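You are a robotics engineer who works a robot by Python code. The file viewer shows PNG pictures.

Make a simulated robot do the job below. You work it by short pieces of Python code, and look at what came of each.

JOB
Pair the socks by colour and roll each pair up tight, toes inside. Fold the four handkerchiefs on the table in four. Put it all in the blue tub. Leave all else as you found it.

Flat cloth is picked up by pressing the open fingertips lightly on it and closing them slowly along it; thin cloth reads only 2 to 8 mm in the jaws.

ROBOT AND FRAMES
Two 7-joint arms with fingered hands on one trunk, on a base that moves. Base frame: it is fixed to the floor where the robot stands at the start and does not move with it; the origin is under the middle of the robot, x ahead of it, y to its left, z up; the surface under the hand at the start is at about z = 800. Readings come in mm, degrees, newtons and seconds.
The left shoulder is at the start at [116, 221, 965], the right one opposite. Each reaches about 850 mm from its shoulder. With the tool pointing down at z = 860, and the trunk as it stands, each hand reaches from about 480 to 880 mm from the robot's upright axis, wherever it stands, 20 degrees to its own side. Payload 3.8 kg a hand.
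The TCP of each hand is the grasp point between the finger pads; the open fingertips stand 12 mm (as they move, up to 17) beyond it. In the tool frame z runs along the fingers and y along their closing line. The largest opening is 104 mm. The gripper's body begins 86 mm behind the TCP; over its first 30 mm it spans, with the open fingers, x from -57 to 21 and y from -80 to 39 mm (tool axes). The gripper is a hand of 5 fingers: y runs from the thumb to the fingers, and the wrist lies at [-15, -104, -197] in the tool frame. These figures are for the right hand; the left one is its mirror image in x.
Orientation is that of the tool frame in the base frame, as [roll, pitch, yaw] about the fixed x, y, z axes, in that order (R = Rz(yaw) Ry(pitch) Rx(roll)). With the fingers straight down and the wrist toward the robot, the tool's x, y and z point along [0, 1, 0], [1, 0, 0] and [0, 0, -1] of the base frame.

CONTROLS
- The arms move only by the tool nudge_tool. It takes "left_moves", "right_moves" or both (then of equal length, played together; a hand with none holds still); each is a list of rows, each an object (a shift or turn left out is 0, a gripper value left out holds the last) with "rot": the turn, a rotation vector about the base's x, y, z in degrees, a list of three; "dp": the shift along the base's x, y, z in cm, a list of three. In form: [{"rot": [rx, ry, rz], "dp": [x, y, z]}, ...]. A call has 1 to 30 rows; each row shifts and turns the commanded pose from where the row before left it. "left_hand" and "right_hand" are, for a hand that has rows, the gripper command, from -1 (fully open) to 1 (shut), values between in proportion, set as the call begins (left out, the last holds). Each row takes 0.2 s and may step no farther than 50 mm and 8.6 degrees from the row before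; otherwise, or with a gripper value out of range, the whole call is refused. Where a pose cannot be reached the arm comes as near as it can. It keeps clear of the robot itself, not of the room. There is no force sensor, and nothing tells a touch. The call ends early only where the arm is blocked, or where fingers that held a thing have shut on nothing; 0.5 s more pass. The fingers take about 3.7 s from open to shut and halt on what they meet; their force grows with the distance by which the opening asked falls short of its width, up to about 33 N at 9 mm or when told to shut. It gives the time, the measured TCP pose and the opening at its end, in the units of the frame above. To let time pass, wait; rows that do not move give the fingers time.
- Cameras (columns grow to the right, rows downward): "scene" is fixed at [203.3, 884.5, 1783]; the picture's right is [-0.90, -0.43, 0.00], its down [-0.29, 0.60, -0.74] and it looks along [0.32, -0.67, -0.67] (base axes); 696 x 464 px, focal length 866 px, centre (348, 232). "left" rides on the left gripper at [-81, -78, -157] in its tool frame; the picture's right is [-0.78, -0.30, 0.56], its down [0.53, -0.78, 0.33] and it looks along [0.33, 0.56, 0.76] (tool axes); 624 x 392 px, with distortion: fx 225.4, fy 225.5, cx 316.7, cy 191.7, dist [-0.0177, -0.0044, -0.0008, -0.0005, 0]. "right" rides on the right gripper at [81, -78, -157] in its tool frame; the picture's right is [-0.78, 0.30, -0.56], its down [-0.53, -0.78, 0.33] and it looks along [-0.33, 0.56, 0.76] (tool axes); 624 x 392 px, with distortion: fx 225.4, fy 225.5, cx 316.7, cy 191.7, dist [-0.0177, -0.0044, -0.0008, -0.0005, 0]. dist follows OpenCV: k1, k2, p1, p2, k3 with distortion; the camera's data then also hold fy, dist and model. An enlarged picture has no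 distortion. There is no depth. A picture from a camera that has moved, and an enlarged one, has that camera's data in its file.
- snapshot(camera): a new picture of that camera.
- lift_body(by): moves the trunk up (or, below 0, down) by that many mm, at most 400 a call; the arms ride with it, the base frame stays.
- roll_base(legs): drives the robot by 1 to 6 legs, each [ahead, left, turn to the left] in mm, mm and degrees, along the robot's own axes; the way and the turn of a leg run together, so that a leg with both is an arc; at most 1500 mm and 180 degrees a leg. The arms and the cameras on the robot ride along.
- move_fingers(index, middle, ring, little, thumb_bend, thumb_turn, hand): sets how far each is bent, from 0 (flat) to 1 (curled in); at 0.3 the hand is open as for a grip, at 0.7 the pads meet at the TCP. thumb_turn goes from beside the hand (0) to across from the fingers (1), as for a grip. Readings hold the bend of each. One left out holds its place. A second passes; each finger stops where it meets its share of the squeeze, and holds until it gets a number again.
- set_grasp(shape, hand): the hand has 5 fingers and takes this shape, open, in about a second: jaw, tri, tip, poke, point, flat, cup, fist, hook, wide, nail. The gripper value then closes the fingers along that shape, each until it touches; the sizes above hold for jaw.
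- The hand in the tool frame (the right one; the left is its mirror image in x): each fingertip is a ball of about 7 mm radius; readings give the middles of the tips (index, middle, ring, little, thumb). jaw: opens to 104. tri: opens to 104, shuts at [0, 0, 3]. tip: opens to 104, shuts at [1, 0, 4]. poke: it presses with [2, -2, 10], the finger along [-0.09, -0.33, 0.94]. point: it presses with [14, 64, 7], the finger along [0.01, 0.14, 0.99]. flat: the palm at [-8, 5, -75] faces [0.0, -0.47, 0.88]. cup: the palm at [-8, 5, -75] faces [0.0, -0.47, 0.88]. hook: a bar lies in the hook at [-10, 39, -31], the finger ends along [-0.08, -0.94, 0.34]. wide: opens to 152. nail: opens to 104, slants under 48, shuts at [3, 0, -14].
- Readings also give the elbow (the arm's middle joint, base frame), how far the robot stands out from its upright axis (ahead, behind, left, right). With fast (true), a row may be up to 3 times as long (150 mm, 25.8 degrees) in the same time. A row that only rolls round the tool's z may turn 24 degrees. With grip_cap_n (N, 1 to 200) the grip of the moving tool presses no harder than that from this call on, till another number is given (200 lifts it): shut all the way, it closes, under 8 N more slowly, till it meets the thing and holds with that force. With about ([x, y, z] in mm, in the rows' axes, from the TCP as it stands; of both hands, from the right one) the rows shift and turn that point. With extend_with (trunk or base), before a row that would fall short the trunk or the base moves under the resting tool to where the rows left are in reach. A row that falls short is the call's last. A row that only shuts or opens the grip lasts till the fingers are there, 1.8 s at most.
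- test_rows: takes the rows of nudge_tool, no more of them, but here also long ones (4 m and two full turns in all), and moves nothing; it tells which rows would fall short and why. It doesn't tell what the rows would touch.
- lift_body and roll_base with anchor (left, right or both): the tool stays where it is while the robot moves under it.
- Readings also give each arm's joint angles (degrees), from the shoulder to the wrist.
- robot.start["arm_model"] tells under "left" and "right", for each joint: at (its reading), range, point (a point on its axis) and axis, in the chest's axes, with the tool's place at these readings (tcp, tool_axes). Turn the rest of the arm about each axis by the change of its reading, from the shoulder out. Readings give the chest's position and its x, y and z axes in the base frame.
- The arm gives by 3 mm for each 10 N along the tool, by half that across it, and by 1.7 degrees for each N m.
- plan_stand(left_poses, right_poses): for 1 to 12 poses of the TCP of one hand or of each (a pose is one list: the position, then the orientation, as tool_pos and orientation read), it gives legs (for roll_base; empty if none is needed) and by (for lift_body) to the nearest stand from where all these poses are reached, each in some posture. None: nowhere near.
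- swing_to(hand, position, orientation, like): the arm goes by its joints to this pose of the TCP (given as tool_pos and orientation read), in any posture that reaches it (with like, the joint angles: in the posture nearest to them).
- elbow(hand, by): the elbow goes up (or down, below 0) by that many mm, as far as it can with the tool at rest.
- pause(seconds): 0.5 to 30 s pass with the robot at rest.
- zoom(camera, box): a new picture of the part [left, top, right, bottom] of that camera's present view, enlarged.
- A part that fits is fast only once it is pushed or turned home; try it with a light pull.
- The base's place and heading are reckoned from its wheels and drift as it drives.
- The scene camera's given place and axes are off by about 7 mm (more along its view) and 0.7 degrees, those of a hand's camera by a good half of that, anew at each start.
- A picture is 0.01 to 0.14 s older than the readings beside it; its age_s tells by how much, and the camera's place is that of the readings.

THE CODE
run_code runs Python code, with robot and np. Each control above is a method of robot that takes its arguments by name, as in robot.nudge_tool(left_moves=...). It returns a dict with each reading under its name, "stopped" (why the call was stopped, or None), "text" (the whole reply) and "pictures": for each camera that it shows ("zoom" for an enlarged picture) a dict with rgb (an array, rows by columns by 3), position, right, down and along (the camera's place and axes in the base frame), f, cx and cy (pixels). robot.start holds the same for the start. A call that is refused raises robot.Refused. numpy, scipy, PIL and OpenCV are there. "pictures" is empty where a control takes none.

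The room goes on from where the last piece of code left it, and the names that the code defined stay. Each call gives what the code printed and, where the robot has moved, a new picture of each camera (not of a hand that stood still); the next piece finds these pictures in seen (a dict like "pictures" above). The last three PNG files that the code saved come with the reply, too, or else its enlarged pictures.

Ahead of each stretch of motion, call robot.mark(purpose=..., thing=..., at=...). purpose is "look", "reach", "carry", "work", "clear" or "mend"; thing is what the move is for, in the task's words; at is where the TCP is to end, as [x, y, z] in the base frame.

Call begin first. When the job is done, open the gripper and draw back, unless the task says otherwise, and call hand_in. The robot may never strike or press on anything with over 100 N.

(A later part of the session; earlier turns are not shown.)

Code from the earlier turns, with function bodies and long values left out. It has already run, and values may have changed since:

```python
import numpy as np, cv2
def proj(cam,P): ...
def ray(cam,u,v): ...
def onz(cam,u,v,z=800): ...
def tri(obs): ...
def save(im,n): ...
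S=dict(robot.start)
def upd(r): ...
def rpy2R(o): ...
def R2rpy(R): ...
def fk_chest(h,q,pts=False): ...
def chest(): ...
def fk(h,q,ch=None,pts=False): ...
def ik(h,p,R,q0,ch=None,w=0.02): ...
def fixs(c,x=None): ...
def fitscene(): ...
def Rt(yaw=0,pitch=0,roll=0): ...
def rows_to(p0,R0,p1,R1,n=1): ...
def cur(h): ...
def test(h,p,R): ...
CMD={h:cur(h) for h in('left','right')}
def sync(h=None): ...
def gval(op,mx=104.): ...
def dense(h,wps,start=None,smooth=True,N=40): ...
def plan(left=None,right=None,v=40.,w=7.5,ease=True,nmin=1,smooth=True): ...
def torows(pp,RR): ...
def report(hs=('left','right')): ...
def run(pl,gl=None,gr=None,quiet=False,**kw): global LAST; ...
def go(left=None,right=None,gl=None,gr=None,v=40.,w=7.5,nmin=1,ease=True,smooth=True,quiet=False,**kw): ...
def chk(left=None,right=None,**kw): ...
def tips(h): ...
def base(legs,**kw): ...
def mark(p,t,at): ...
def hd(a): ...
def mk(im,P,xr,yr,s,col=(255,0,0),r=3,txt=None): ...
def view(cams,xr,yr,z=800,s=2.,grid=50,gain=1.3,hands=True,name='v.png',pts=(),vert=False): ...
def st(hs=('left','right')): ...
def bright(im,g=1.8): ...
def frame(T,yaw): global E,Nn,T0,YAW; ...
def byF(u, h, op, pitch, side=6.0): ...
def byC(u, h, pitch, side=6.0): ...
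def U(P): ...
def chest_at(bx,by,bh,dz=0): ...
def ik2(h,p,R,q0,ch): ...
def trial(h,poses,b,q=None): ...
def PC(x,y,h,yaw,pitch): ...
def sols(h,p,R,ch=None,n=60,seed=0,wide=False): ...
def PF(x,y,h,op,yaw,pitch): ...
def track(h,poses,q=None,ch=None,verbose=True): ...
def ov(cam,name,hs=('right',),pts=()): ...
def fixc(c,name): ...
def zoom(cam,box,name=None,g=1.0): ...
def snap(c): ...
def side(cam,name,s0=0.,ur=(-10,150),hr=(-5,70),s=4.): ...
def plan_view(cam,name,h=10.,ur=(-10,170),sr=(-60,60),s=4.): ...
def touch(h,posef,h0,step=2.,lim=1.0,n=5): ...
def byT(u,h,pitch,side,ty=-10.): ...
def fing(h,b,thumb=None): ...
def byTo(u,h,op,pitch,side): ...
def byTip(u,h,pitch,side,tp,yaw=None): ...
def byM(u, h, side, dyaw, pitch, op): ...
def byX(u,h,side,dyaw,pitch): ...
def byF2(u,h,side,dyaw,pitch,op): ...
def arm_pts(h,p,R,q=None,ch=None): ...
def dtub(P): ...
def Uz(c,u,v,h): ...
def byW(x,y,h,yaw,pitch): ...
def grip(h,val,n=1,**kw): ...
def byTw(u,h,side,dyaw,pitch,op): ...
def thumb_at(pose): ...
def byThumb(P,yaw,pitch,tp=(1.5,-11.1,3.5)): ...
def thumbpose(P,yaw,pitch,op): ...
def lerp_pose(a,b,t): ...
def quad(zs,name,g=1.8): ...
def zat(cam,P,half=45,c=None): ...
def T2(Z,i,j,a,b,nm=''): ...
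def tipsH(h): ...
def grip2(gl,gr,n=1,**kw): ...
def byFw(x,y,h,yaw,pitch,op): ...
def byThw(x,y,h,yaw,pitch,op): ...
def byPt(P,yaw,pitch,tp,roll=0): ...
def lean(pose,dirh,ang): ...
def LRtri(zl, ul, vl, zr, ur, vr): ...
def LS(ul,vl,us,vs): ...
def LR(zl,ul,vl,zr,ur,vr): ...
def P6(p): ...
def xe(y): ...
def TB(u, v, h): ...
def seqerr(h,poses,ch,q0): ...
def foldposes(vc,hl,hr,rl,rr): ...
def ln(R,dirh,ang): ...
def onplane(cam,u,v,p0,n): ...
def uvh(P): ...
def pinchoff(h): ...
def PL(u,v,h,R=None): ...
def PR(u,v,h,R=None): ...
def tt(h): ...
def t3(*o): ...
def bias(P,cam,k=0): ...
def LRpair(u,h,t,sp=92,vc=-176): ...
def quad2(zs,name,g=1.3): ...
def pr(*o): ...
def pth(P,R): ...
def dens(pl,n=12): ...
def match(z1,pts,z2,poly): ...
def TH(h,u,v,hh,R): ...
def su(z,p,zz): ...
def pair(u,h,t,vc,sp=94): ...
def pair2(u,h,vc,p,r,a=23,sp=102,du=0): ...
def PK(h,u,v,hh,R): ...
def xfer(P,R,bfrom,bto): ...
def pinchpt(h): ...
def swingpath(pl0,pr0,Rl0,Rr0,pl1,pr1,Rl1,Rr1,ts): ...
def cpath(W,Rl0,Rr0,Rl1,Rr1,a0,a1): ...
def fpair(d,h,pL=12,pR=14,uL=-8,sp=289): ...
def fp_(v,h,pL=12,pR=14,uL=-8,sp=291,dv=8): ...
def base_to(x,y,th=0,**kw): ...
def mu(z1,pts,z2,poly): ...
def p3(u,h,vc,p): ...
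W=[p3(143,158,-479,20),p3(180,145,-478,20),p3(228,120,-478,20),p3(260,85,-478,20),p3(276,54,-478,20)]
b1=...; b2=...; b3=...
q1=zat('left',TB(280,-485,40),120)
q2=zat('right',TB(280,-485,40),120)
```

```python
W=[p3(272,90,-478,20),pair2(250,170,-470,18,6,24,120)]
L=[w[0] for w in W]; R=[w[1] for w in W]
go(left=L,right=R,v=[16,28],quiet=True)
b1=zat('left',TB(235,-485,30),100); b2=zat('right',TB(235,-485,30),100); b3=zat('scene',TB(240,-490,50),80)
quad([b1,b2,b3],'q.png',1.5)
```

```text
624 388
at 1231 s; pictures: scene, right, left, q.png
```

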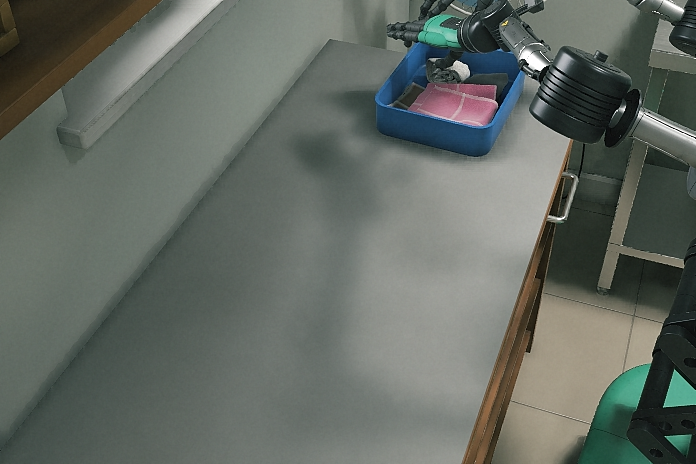

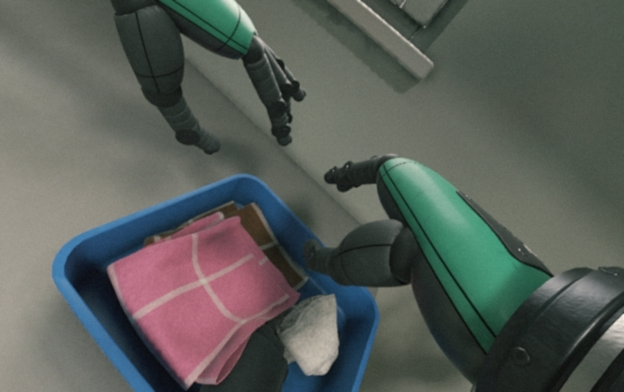

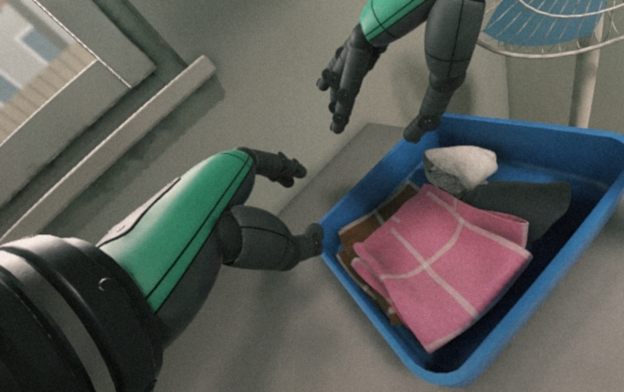

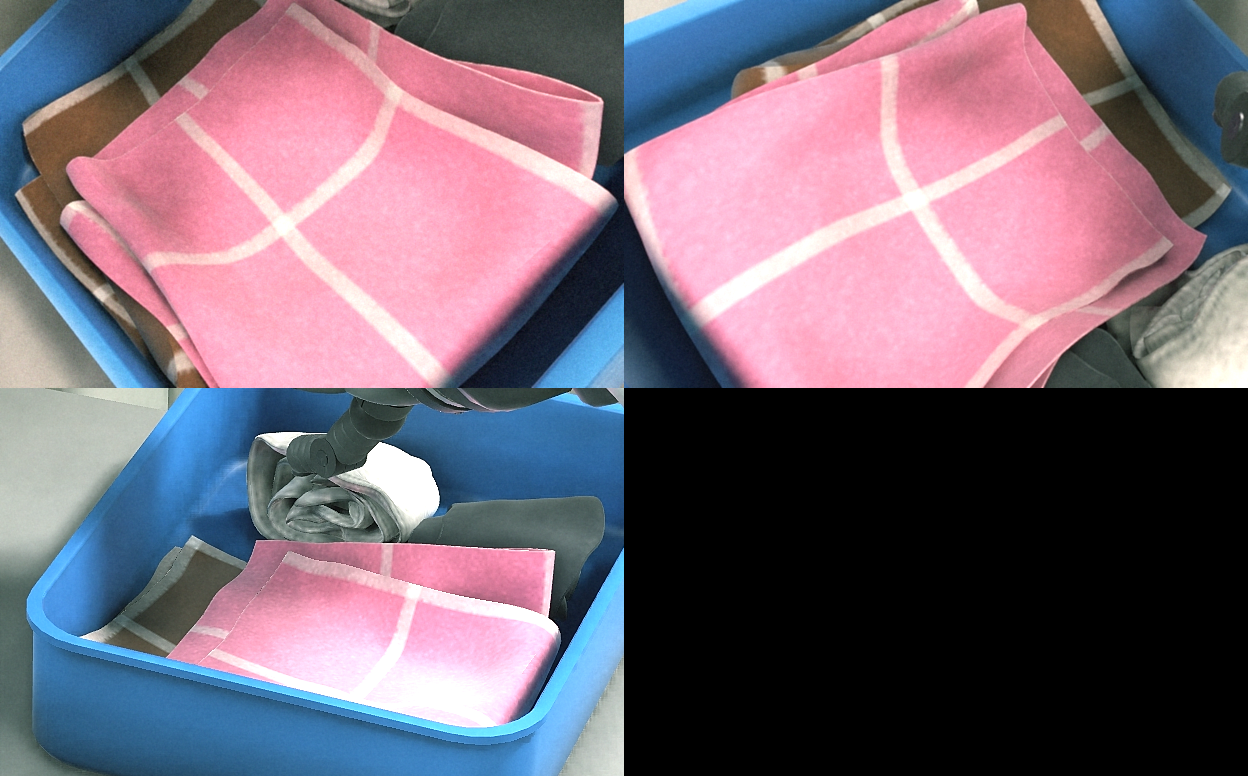

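```python
mark('reach','blue handkerchief',(440,600,1000))
L=[(np.array([590,-190,1010.]),Rt(-15,12,0))]; R=[(np.array([590,-420,1005.]),Rt(17,12,0))]
if chk(L,R,v=35):
    go(left=L,right=R,v=35,gl=gval(60),gr=gval(60))
    base_to(-170,545,4); sync('left'); sync('right'); report()
    p1=zat('left',[490,615,815],120); p2=zat('right',[490,615,815],120)
    save(np.concatenate([bright(p1['rgb'],2.0),bright(p2['rgb'],2.0)],1),'s.png')
```

```text
8 rows: every row is in reach
left fingertips at the last pose, as now bent (base frame): [[650.0, -214.0, 1024.0], [658.0, -197.0, 1021.0], [686.0, -183.0, 1053.0], [670.0, -156.0, 1064.0], [590.0, -193.0, 1011.0]]
right fingertips at the last pose, as now bent (base frame): [[648.0, -396.0, 1018.0], [657.0, -412.0, 1016.0], [686.0, -426.0, 1047.0], [661.0, -452.0, 1042.0], [585.0, -423.0, 1000.0]]
left: tcp [ 591.  -190.6 1009.1] err [ 1.  -0.6 -0.9] rot [-0.1 -0.1 -0.1] open 61.0 elbow [ 249.  113. 1230.] q [ 142   48 -124  114   72  -46   61]
right: tcp [ 590.4 -420.7 1004.6] err [ 0.4 -0.7 -0.4] rot [ 0.2 -0.2  0.2] open 61.0 elbow [ 292. -693.  988.] q [ 68  37 -38 113  44 -86  32]
base [-157.6, 577.7, 3.5] None
left: tcp [ 408.6  730.5 1009.4] err [0. 0. 0.] rot [0. 0. 0.] open 61.0 elbow [  49. 1011. 1230.] q [ 142   48 -124  114   72  -46   61]
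right: tcp [ 422.8  501.1 1005. ] err [0. 0. 0.] rot [0. 0. 0.] open 61.0 elbow [143. 210. 988.] q [ 68  37 -38 113  44 -86  32]
at 1238 s; pictures: scene, right, left, s.png
```

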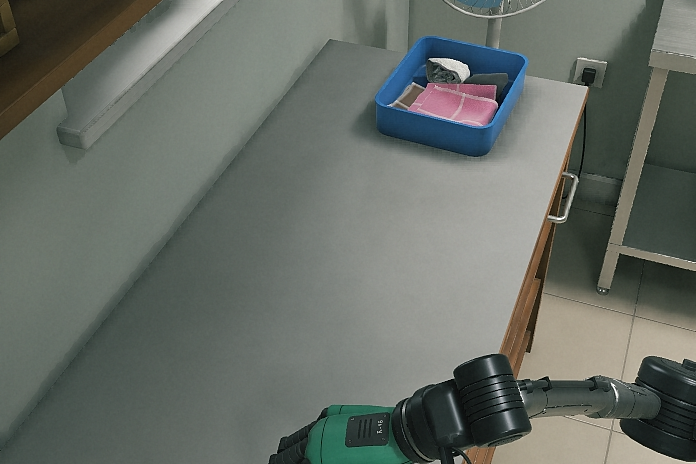

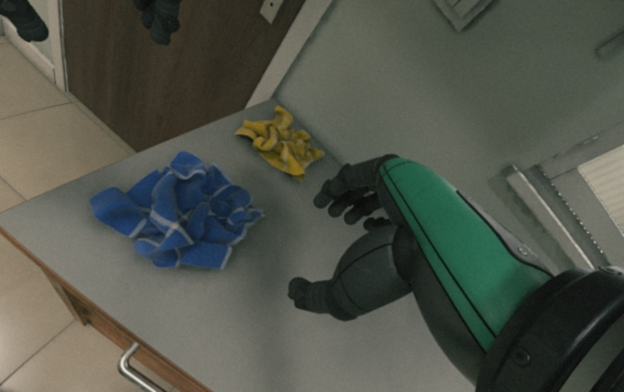

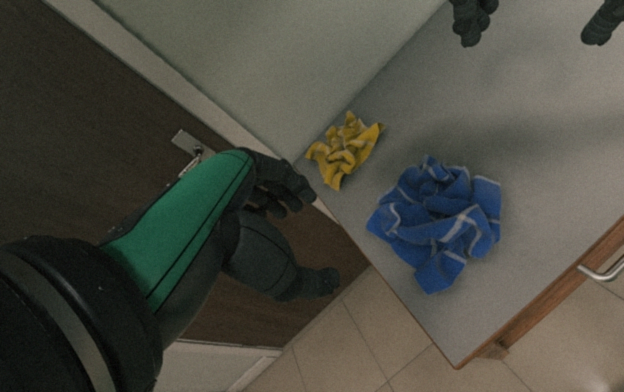

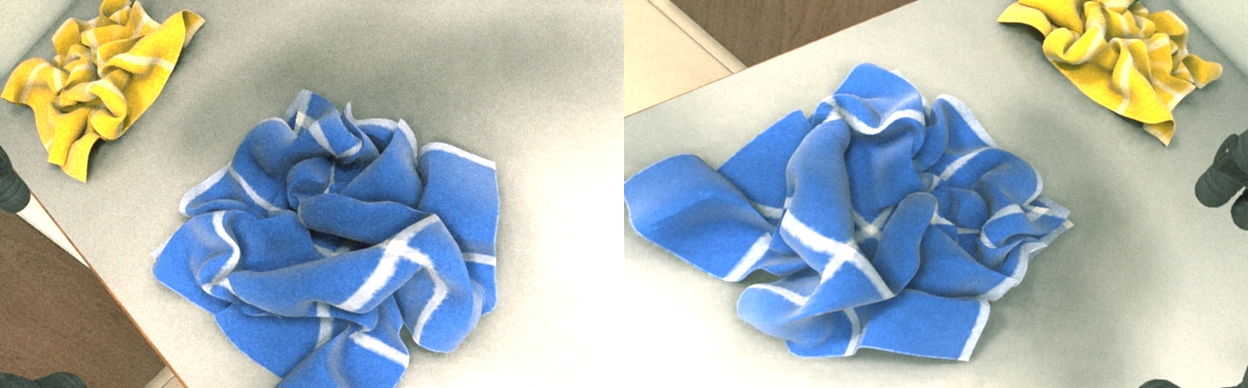

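```python
q1=zoom('left',[350,140,520,305]); q2=zoom('right',[75,135,280,285])
save(bright(q1['rgb'],2.4),'s.png'); save(bright(q2['rgb'],2.4),'s2.png'); print(q1['rgb'].shape)
cr=snap('right'); cl=snap('left')
print('door foot',np.round(onz(cr,65,92,0)),np.round(onz(cr,135,150,0)),'table corner',su(cl,(456,368),795),su(cl,(300,170),795),'rim',su(cl,(622,213),795))
a1=zat('left',[410,690,805],35); a2=zat('right',[410,690,805],35); a3=zat('left',[455,530,805],35); a4=zat('right',[455,530,805],35)
quad([a1,a2,a3,a4],'q.png',2.4)
```

```text
(388, 624, 3)
door foot [ 787. 1627.    0.] [ 852. 1230.    0.] table corner [-26. 736.  -2.] [495. 749.  -2.] rim [-14. 493.  -2.]
624 388
at 1238 s; pictures: s.png, s2.png, q.png
```

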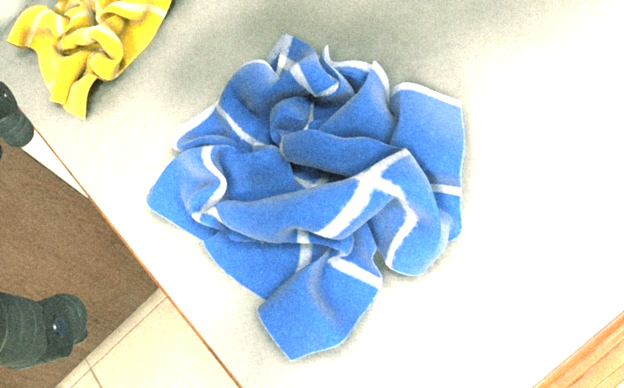

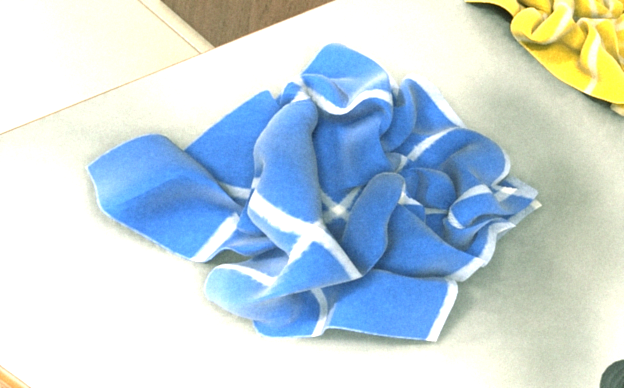

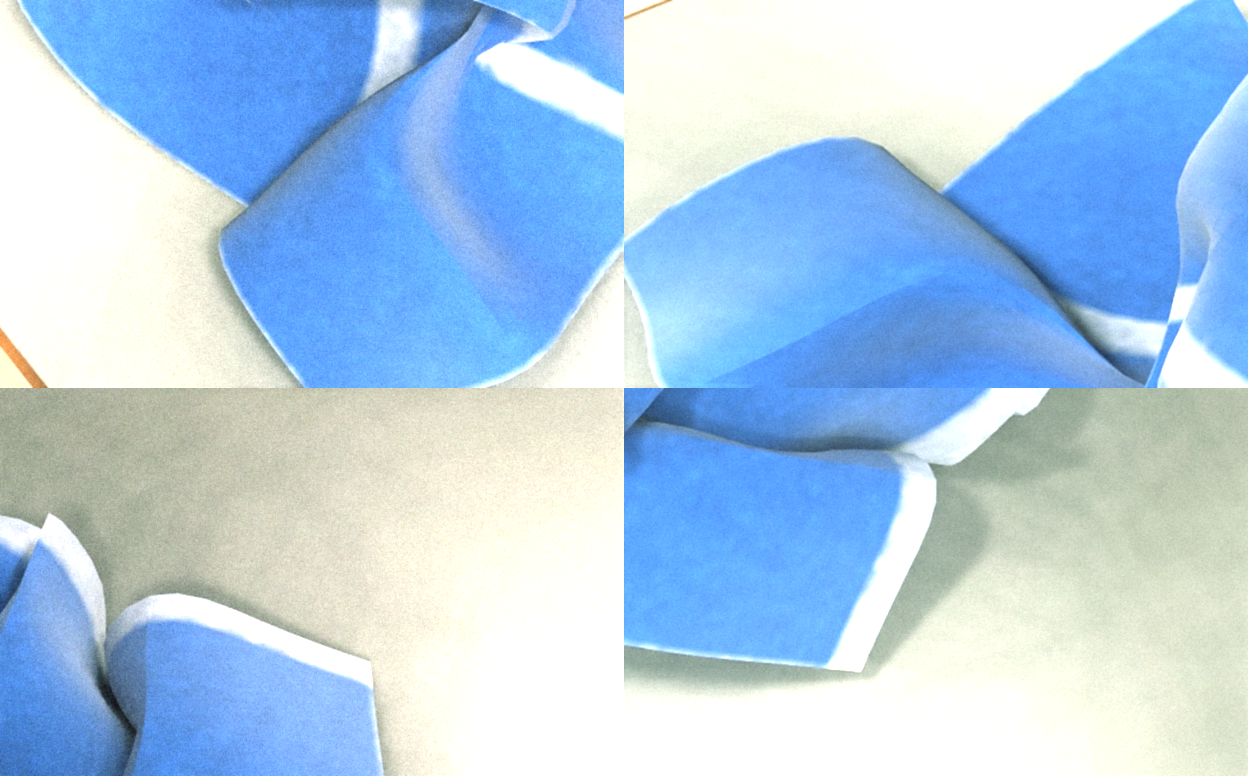

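```python
Z=797
print('A',su(a3,(372,274),Z),su(a4,(238,284),Z),t3((a3,372,274),(a4,238,284)))
print(' near edge',su(q1,(464,150),Z),su(q2,(380,336),Z),su(a4,(0,252),Z),' right edge crest',t3((a3,175,206),(a4,308,85)))
print('B',su(q1,(290,361),Z),su(q2,(88,167),Z),t3((q1,290,361),(q2,88,167)))
print(' near edge',su(q1,(338,346),Z),su(q2,(100,208),Z),' left edge crest',t3((a1,221,240),(a2,225,138)))
print('table left end',su(q1,(240,386),795),su(q1,(100,210),795), 'rim',su(q1,(538,386),795),su(q1,(622,312),795), su(q2,(0,365),795))
```

```text
A [ 95. 526.   0.] [ 91. 521.   0.] (array([ 98.6, 520.5, -13. ]), np.float64(2.2))
 near edge [ 74. 551.   0.] [ 73. 546.   0.] [ 70. 553.   0.]  right edge crest (array([117.5, 536.9,  15.5]), np.float64(0.6))
B [ 48. 707.   0.] [ 43. 702.   0.] (array([ 49. , 707.7, -11.2]), np.float64(2.5))
 near edge [ 39. 681.   0.] [ 34. 682.   0.]  left edge crest (array([ 74.6, 700.2,   7.8]), np.float64(2.9))
table left end [ 56. 740.  -2.] [224. 746.  -2.] rim [-22. 628.  -2.] [-19. 579.  -2.] [-27. 644.  -2.]
at 1238 s; pictures: none, as the robot has not moved
```

```python
mark('reach','blue handkerchief',TB(75,615,10))
for h in ('left','right'): upd(robot.set_grasp(shape='poke',hand=h))
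OPs={'left':np.array([-2.7,0.1,2.5]),'right':np.array([1.6,0.0,2.7])}
RLp=Rt(-14,32,0); RRp=Rt(20,30,0)
L=[PK('left',52,690,60,RLp)]; R=[PK('right',90,538,60,RRp)]
if chk(L,R,v=28):
    go(left=L,right=R,v=28)
    for h in ('left','right'): print(np.round(tt(h)[0],1))
    a1=zat('right',TB(98,535,5),70); a2=zat('left',TB(52,690,5),70); a3=zat('left',TB(98,535,5),40); a4=zat('right',TB(52,690,5),40)
    quad([a1,a2,a3,a4],'q.png',2.2)
```

```text
7 rows: every row is in reach
left fingertips at the last pose, as now bent (base frame): [[387.0, 694.0, 856.0], [361.0, 711.0, 897.0], [359.0, 729.0, 902.0], [357.0, 741.0, 908.0], [362.0, 696.0, 892.0]]
right fingertips at the last pose, as now bent (base frame): [[441.0, 545.0, 857.0], [416.0, 524.0, 893.0], [416.0, 507.0, 898.0], [415.0, 493.0, 903.0], [415.0, 544.0, 892.0]]
left: tcp [386.9 696.1 859.4] err [ 0.3 -0.6  0.3] rot [ 0.2 -0.1 -0. ] open 0.0 elbow [  78. 1025. 1117.] q [ 110   52 -124  125   -4  -52  106]
right: tcp [435.6 540.8 859.2] err [ 0.1 -1.7 -0.1] rot [0.2 0.4 0.2] open 0.0 elbow [ 71. 205. 906.] q [ 42  38 -46 115   7 -53  46]
[-1.7 -0.6  2.6]
[ 2.9 -0.2  2.6]
624 388
at 1244 s; pictures: scene, right, left, q.png
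```

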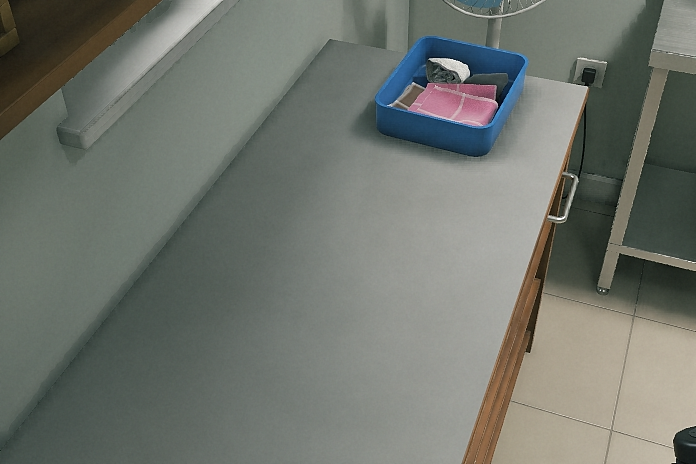

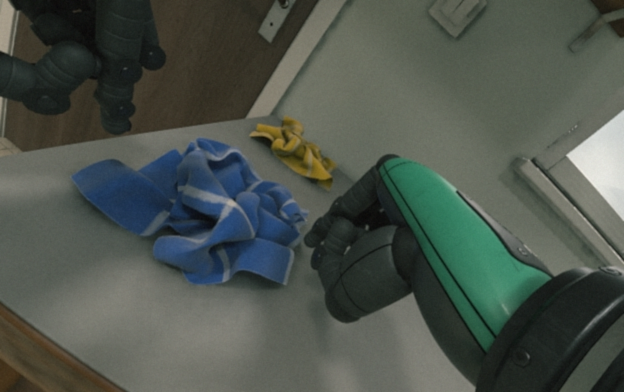

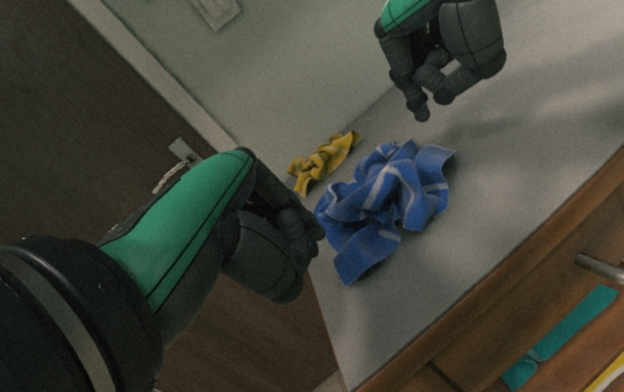

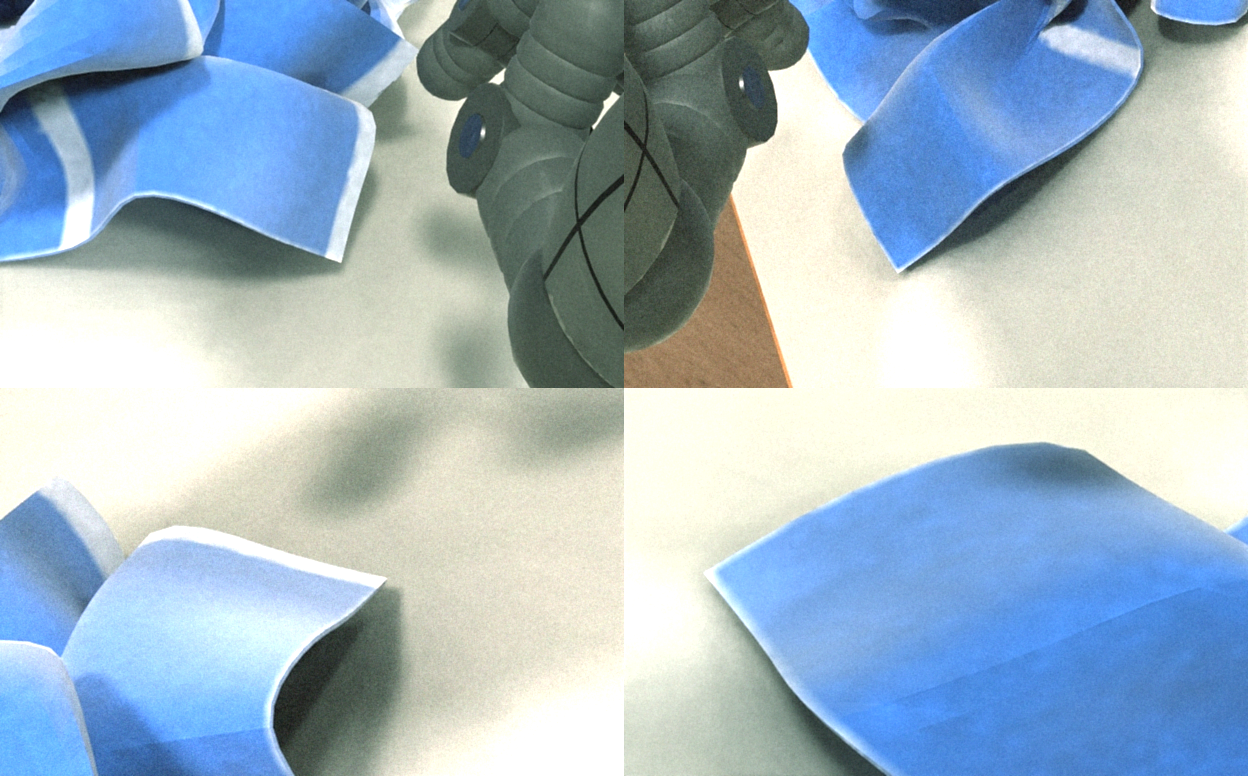

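```python
print('A',su(a1,(341,263),796),su(a3,(386,189),796),t3((a1,341,263),(q2,436,341)),'arch',t3((a1,150,193),(a3,275,310)))
print('B',su(a2,(275,272),796),su(a4,(82,185),796),t3((a2,275,272),(q1,290,361)))
OPs={h:tt(h)[0] for h in ('left','right')}
L=[PK('left',55,686,24,RLp),PK('left',55,686,9,RLp),PK('left',55,686,1.5,RLp)]
R=[PK('right',96,543,26,RRp),PK('right',96,543,9,RRp),PK('right',96,543,0.5,RRp)]
go(left=L,right=R,v=[20,11,5])
for h in ('left','right'): print(np.round(tt(h)[0],1), np.round(uvh(tips(h)[0]),1))
a1=zat('right',TB(98,535,5),70); a2=zat('left',TB(52,690,5),70); a3=zat('left',TB(96,540,5),40); a4=zat('right',TB(54,688,5),40)
quad([a1,a2,a3,a4],'q.png',2.2)
```

```text
A [ 92. 521.  -1.] [ 96. 526.  -1.] (array([ 90.5, 521.6,   1.2]), np.float64(0.3)) arch (array([ 58. , 566.6,  21.3]), np.float64(2.2))
B [ 48. 707.  -1.] [ 42. 703.  -1.] (array([ 48.8, 706.9,  -1.5]), np.float64(0.1))
left: tcp [389.6 691.1 804.8] err [-0.6 -0.7  3.8] rot [ 0.2 -0.4 -0. ] open 0.0 elbow [  94. 1010. 1086.] q [ 101   47 -124  118  -13  -53  112]
right: tcp [441.2 545.9 801.8] err [-0.6 -0.9  1.9] rot [ 0.3  0.  -0.1] open 0.0 elbow [ 56. 218. 886.] q [ 37  35 -47 108  -1 -46  48]
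[-1.9  1.4  3.4] [ 56.3 684.5   5.7]
[1.5 0.6 3.5] [ 96.9 541.2   2.1]
624 388
at 1246 s; pictures: scene, right, left, q.png
```

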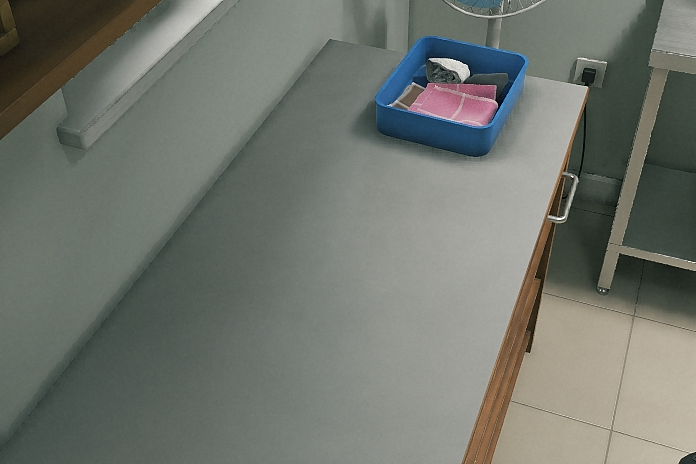

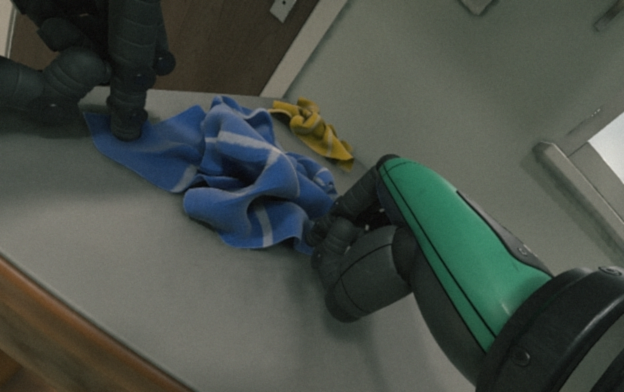

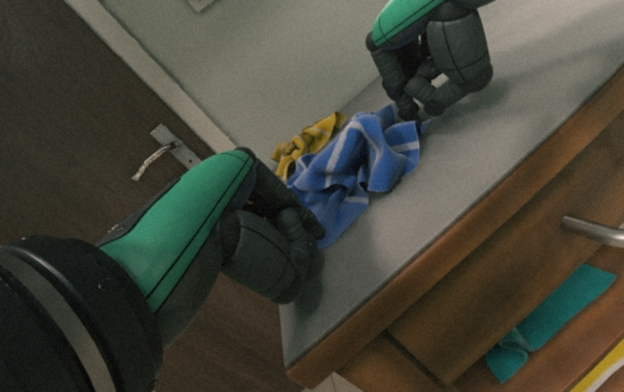

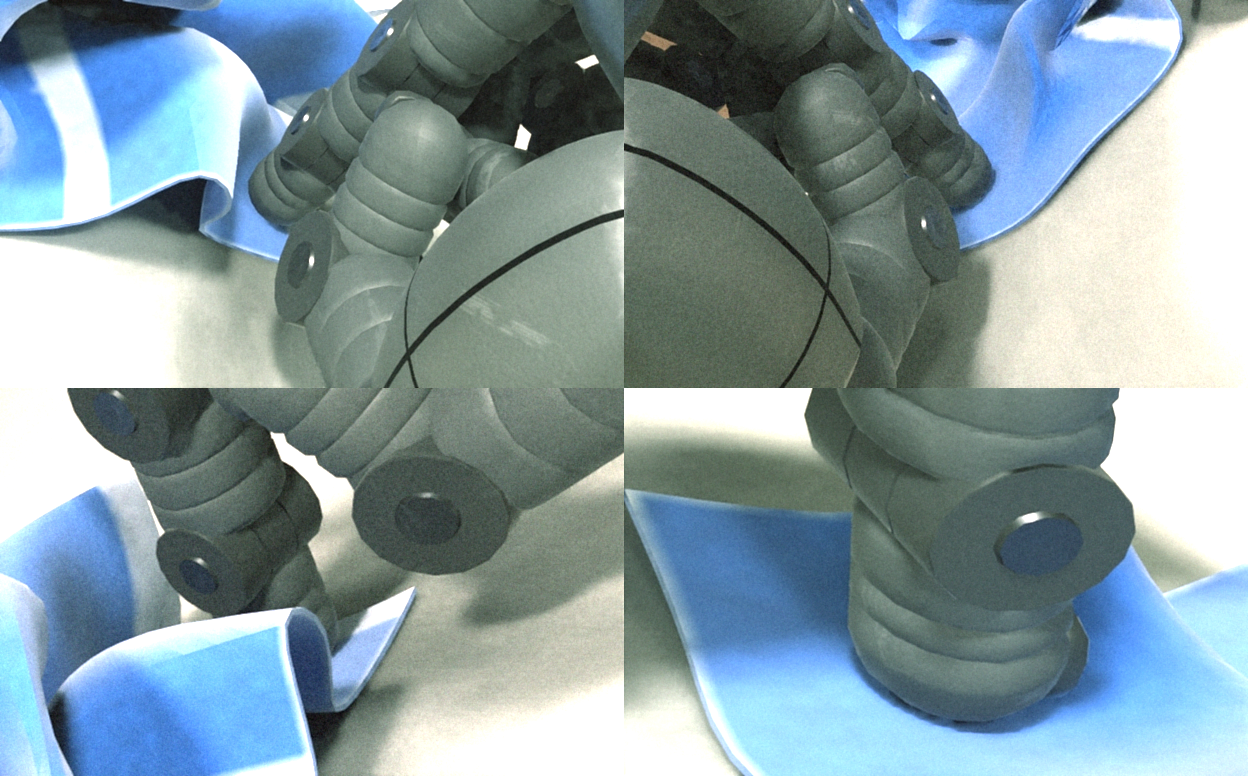

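```python
mark('work','blue handkerchief',TB(20,535,3))
L=[PK('left',54,686,2,RLp),PK('left',40,676,2,RLp),PK('left',20,666,2,RLp)]
R=[PK('right',96,541,-0.7,RRp),PK('right',66,470,-0.5,RRp),PK('right',20,402,0,RRp)]
if chk(L,R,v=20): go(left=L,right=R,v=[3,18,20])
for h in ('left','right'): print(np.round(tt(h)[0],1), np.round(uvh(tips(h)[0]),1))
a1=zat('right',TB(20,402,5),70); a2=zat('left',TB(20,666,5),70); a3=zat('left',TB(20,402,5),30); a4=zat('right',TB(20,666,5),30)
quad([a1,a2,a3,a4],'q.png',1.9)
```

```text
10 rows: every row is in reach
left fingertips at the last pose, as now bent (base frame): [[359.0, 666.0, 800.0], [331.0, 684.0, 839.0], [329.0, 701.0, 845.0], [327.0, 714.0, 850.0], [332.0, 668.0, 835.0]]
right fingertips at the last pose, as now bent (base frame): [[378.0, 402.0, 797.0], [354.0, 381.0, 838.0], [354.0, 364.0, 843.0], [353.0, 351.0, 848.0], [353.0, 397.0, 833.0]]
left: tcp [359.1 669.6 805. ] err [2.4 0.3 3.5] rot [ 0.2 -0.6  0.1] open 0.0 elbow [ 100. 1005. 1080.] q [ 100   46 -124  124  -13  -60  111]
right: tcp [377.  400.4 801.9] err [0.9 0.1 2.5] rot [ 0.2 -0.2  0.4] open 0.0 elbow [-33.  99. 973.] q [ 15  66 -30 125   1 -31  62]
[-2.6 -2.   2.2] [ 20.8 665.7   5.1]
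[2.4 0.2 2.7] [ 21.4 401.7   2.7]
624 388
at 1249 s; pictures: scene, right, left, q.png
```

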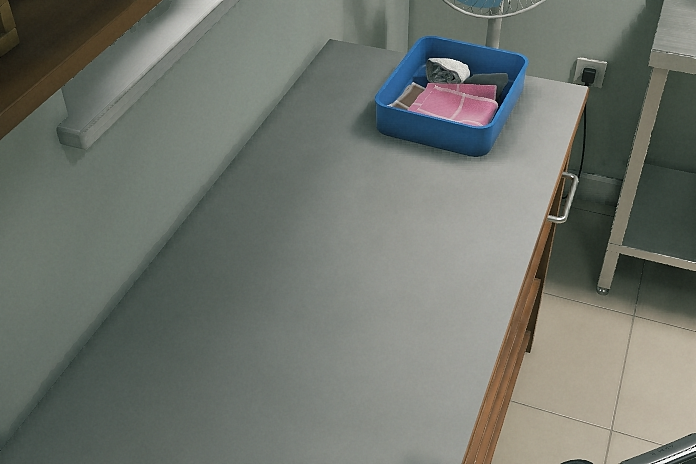

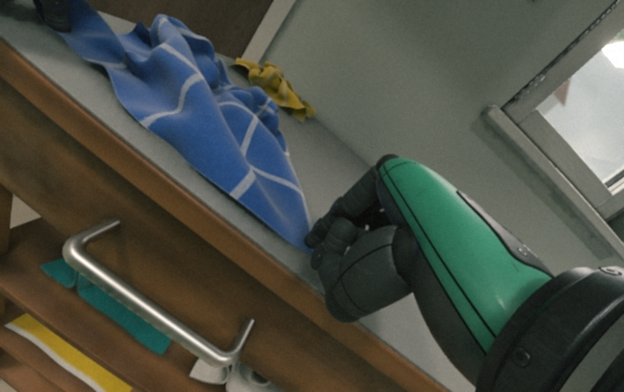

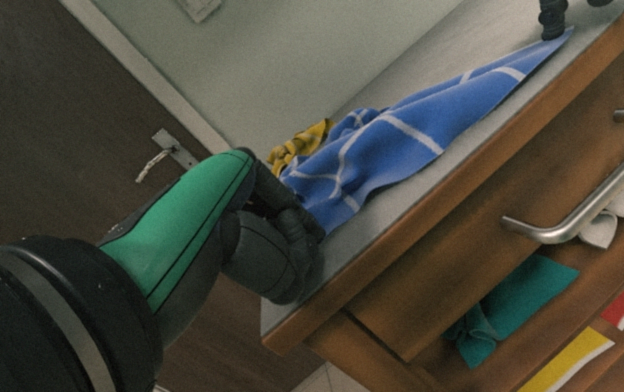

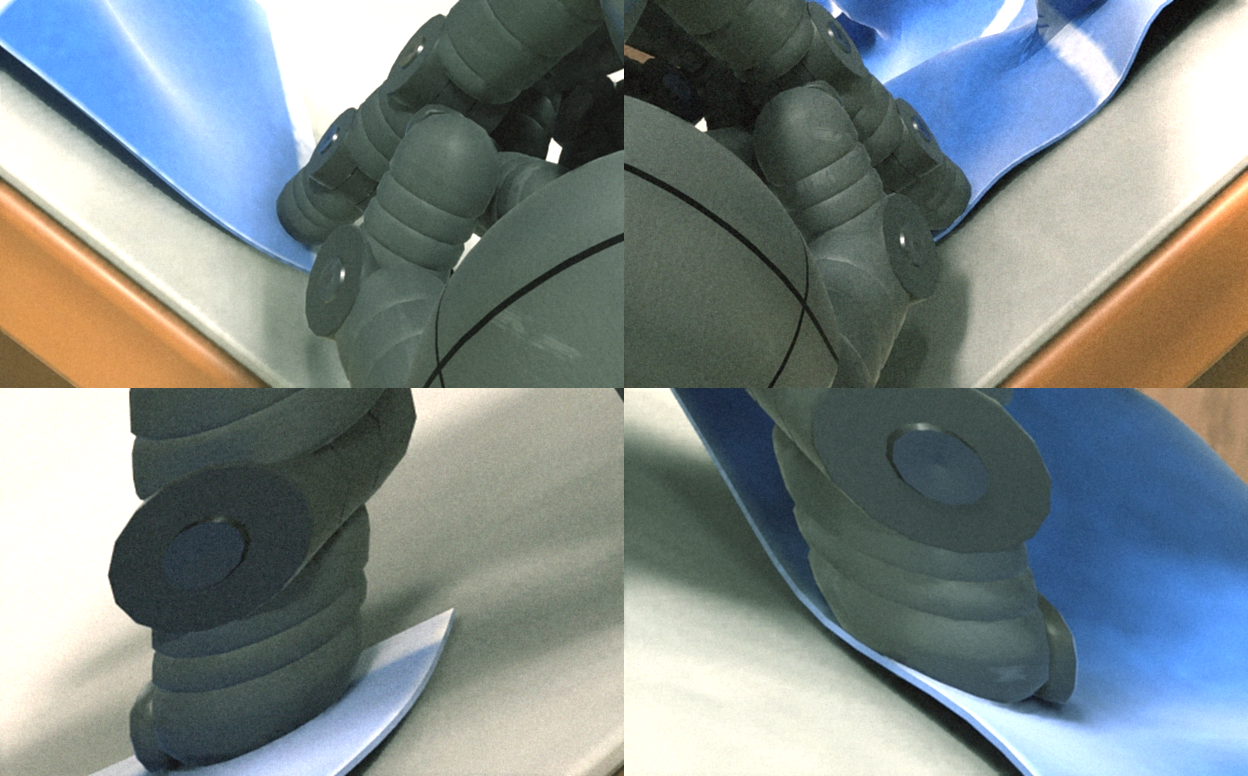

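```python
Z=795
print('A side edge',su(a1,(312,165),Z),su(a1,(290,90),Z),su(a1,(262,0),Z),'near',su(a1,(310,271),Z),su(a1,(225,230),Z),su(a1,(100,137),Z),'rim',su(a1,(3,178),793),su(a1,(265,385),793))
print('A tip',[su(a3,(453,222),zz).tolist() for zz in (797,802)])
print('B near',su(a2,(312,242),Z),su(a2,(370,185),Z),su(a2,(470,110),Z),'rim',su(a2,(370,385),793),su(a2,(620,168),793))
cr=snap('right'); cl=snap('left')
b4=zoom('right',[0,0,150,94]); b5=zoom('left',[240,120,420,260]); quad([b4,b5],'q.png',1.9)
```

```text
A side edge [ 40. 403.  -2.] [ 59. 415.  -2.] [ 86. 432.  -2.] near [ 10. 395.  -2.] [  4. 413.  -2.] [  1. 440.  -2.] rim [-20. 447.  -4.] [-18. 394.  -4.]
A tip [[9.0, 405.0, 0.0], [1.0, 417.0, 5.0]]
B near [ 18. 672.  -2.] [ 20. 657.  -2.] [ 17. 633.  -2.] rim [-22. 673.  -4.] [-21. 622.  -4.]
624 388
at 1249 s; pictures: q.png
```

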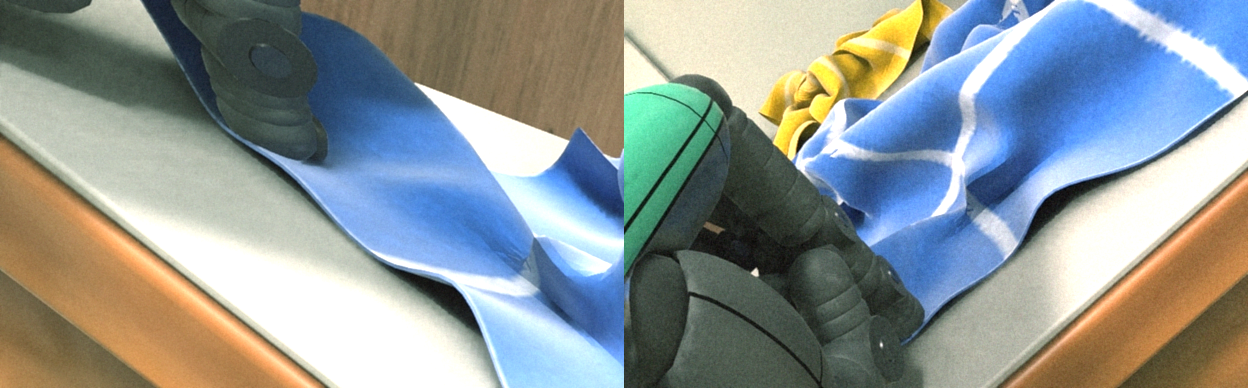

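```python
OPs={h:tt(h)[0] for h in ('left','right')}
go(left=[PK('left',23,667,18,RLp),PK('left',41,676,18,RLp),PK('left',43,676,1.5,RLp)],right=[PK('right',22,403,15,RRp),PK('right',30,412,15,RRp),PK('right',32,413,-0.7,RRp)],v=[12,14,9])
dz_=[cur(h)[0][2]-CMD[h][0][2] for h in ('left','right')]
for h in ('left','right'): print(np.round(tt(h)[0],1), np.round(uvh(tips(h)[0]),1))
if min(dz_)>1.4:
    mark('work','blue handkerchief',TB(-18,542,3))
    go(left=[PK('left',-16,680,1.5,RLp)],right=[PK('right',-14,405,-0.7,RRp)],v=11)
for h in ('left','right'): print(np.round(tt(h)[0],1), np.round(uvh(tips(h)[0]),1))
a1=zat('right',TB(-18,402,0),70); a2=zat('left',TB(-18,676,0),70); a3=zat('left',TB(-18,402,0),30); a4=zat('right',TB(-18,676,0),30)
quad([a1,a2,a3,a4],'q.png',1.9)
```

```text
left: tcp [379.9 680.9 804.4] err [-0.6 -0.6  3. ] rot [ 0.1 -0.3 -0. ] open 0.0 elbow [  98. 1006. 1085.] q [ 101   46 -124  120  -13  -56  112]
right: tcp [386.4 411.  802.3] err [-0.3 -1.5  3.8] rot [-0.1 -0.1  0.4] open 0.0 elbow [-24. 109. 961.] q [ 19  63 -33 123   3 -32  58]
[-1.7  1.9  4.2] [ 46.8 675.    4.9]
[2.4 0.2 2.7] [ 31.5 411.5   3.1]
left: tcp [323.2 680.7 803.8] err [ 1.8 -0.6  2.4] rot [-0.1 -0.4 -0. ] open 0.0 elbow [  74. 1026. 1068.] q [  96   52 -124  130  -18  -62  109]
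right: tcp [343.  400.2 802.8] err [ 1.6 -1.   4.3] rot [-0.1 -0.4  0.2] open 0.0 elbow [-53.  89. 990.] q [  4  70 -25 131  -8 -32  70]
[-1.7  1.9  4.2] [ -9.8 678.8   4.3]
[2.4 0.2 2.7] [-12.5 403.9   3.6]
624 388
at 1253 s; pictures: scene, right, left, q.png
```

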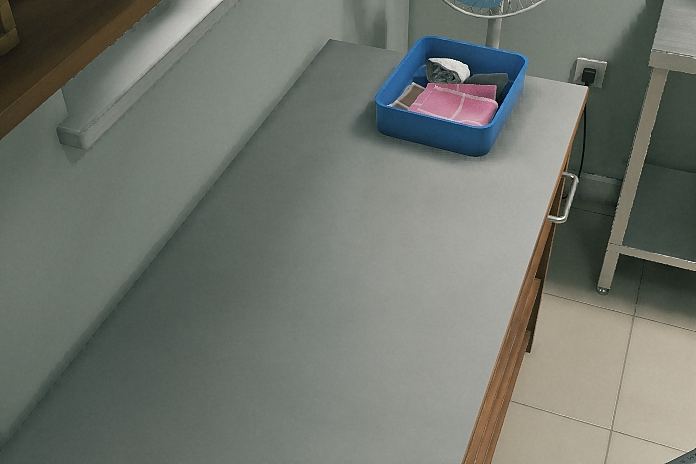

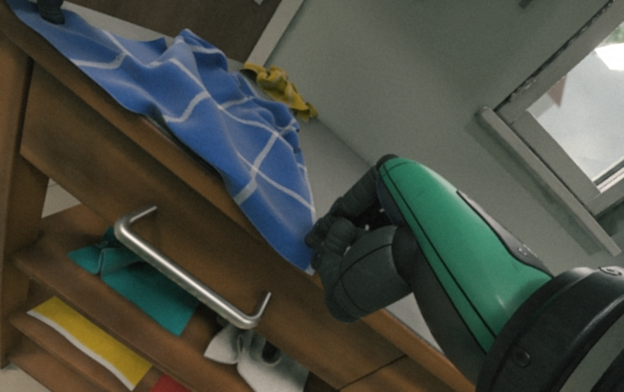

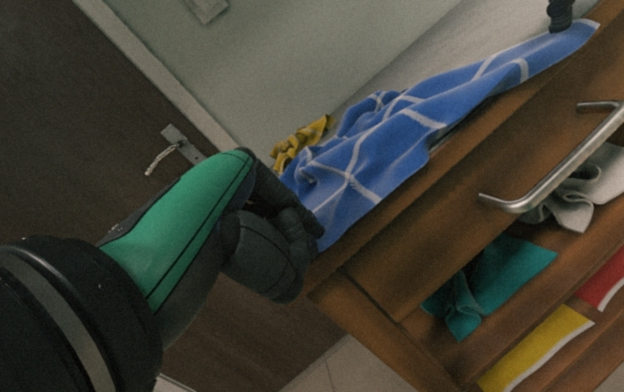

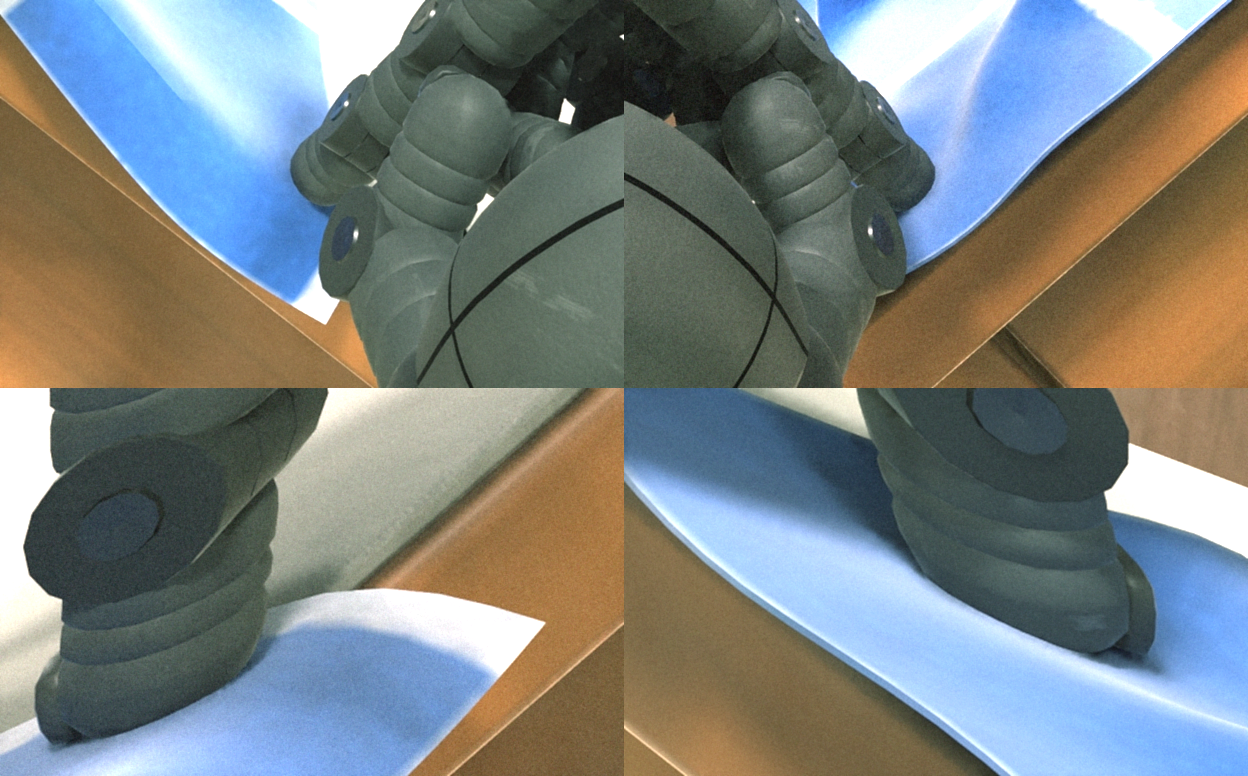

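```python
go(left=[PK('left',-23,680,1.5,RLp)],v=7,quiet=True)
mark('reach','blue handkerchief',TB(-58,542,-10))
RL3=Rt(-28,44,0); RR3=Rt(12,44,0)
L=[PK('left',-30,682,24,Rt(-18,35,0)),PK('left',-48,690,62,RL3)]; R=[PK('right',-20,404,24,Rt(18,33,0)),PK('right',-42,398,62,RR3)]
if chk(L,R,v=20):
    go(left=L,right=R,v=20)
    for h in ('left','right'): upd(robot.set_grasp(shape='jaw',hand=h))
    for h in ('left','right'): upd(robot.move_fingers(thumb_bend=.62,thumb_turn=1.0,hand=h))
    for h in ('left','right'): print(np.round(tt(h),1).tolist(), S[h+"_bend"])
    o1=zat('left',TB(-30,690,-5),55); o2=zat('right',TB(-30,398,-5),55); a3=zat('left',TB(-30,398,-5),25); a4=zat('right',TB(-30,690,-5),25)
    quad([o1,o2,a3,a4],'q.png',1.9)
```

```text
5 rows: every row is in reach
left fingertips at the last pose, as now bent (base frame): [[290.0, 685.0, 861.0], [261.0, 713.0, 893.0], [262.0, 730.0, 897.0], [263.0, 744.0, 901.0], [259.0, 697.0, 890.0]]
right fingertips at the last pose, as now bent (base frame): [[314.0, 393.0, 858.0], [281.0, 374.0, 891.0], [276.0, 357.0, 895.0], [273.0, 344.0, 899.0], [282.0, 390.0, 887.0]]
left: tcp [288.6 687.7 862.6] err [-0.2 -1.2  0.6] rot [0.1 0.  0. ] open 0.0 elbow [  -8. 1074. 1075.] q [  96   71 -124  139  -43  -44  114]
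right: tcp [313.  390.6 860.8] err [-0.2 -1.6 -0. ] rot [0.3 0.2 0.1] open 0.0 elbow [-109.   90.  986.] q [-22  66  -4 142 -37 -39  89]
[[-6.6, 57.3, 2.8], [11.2, 58.4, 4.0], [28.2, 60.0, -0.2], [43.2, 56.9, -18.7], [-0.4, -19.3, 3.2]] [0.3, 0.3, 0.3, 0.31, 0.63, 1.0]
[[6.2, 57.0, 2.6], [-11.5, 58.9, 4.2], [-28.1, 60.1, 0.9], [-41.9, 54.1, -17.0], [-0.4, -19.2, 3.5]] [0.31, 0.3, 0.3, 0.34, 0.61, 1.0]
624 388
at 1259 s; pictures: scene, right, left, q.png
```

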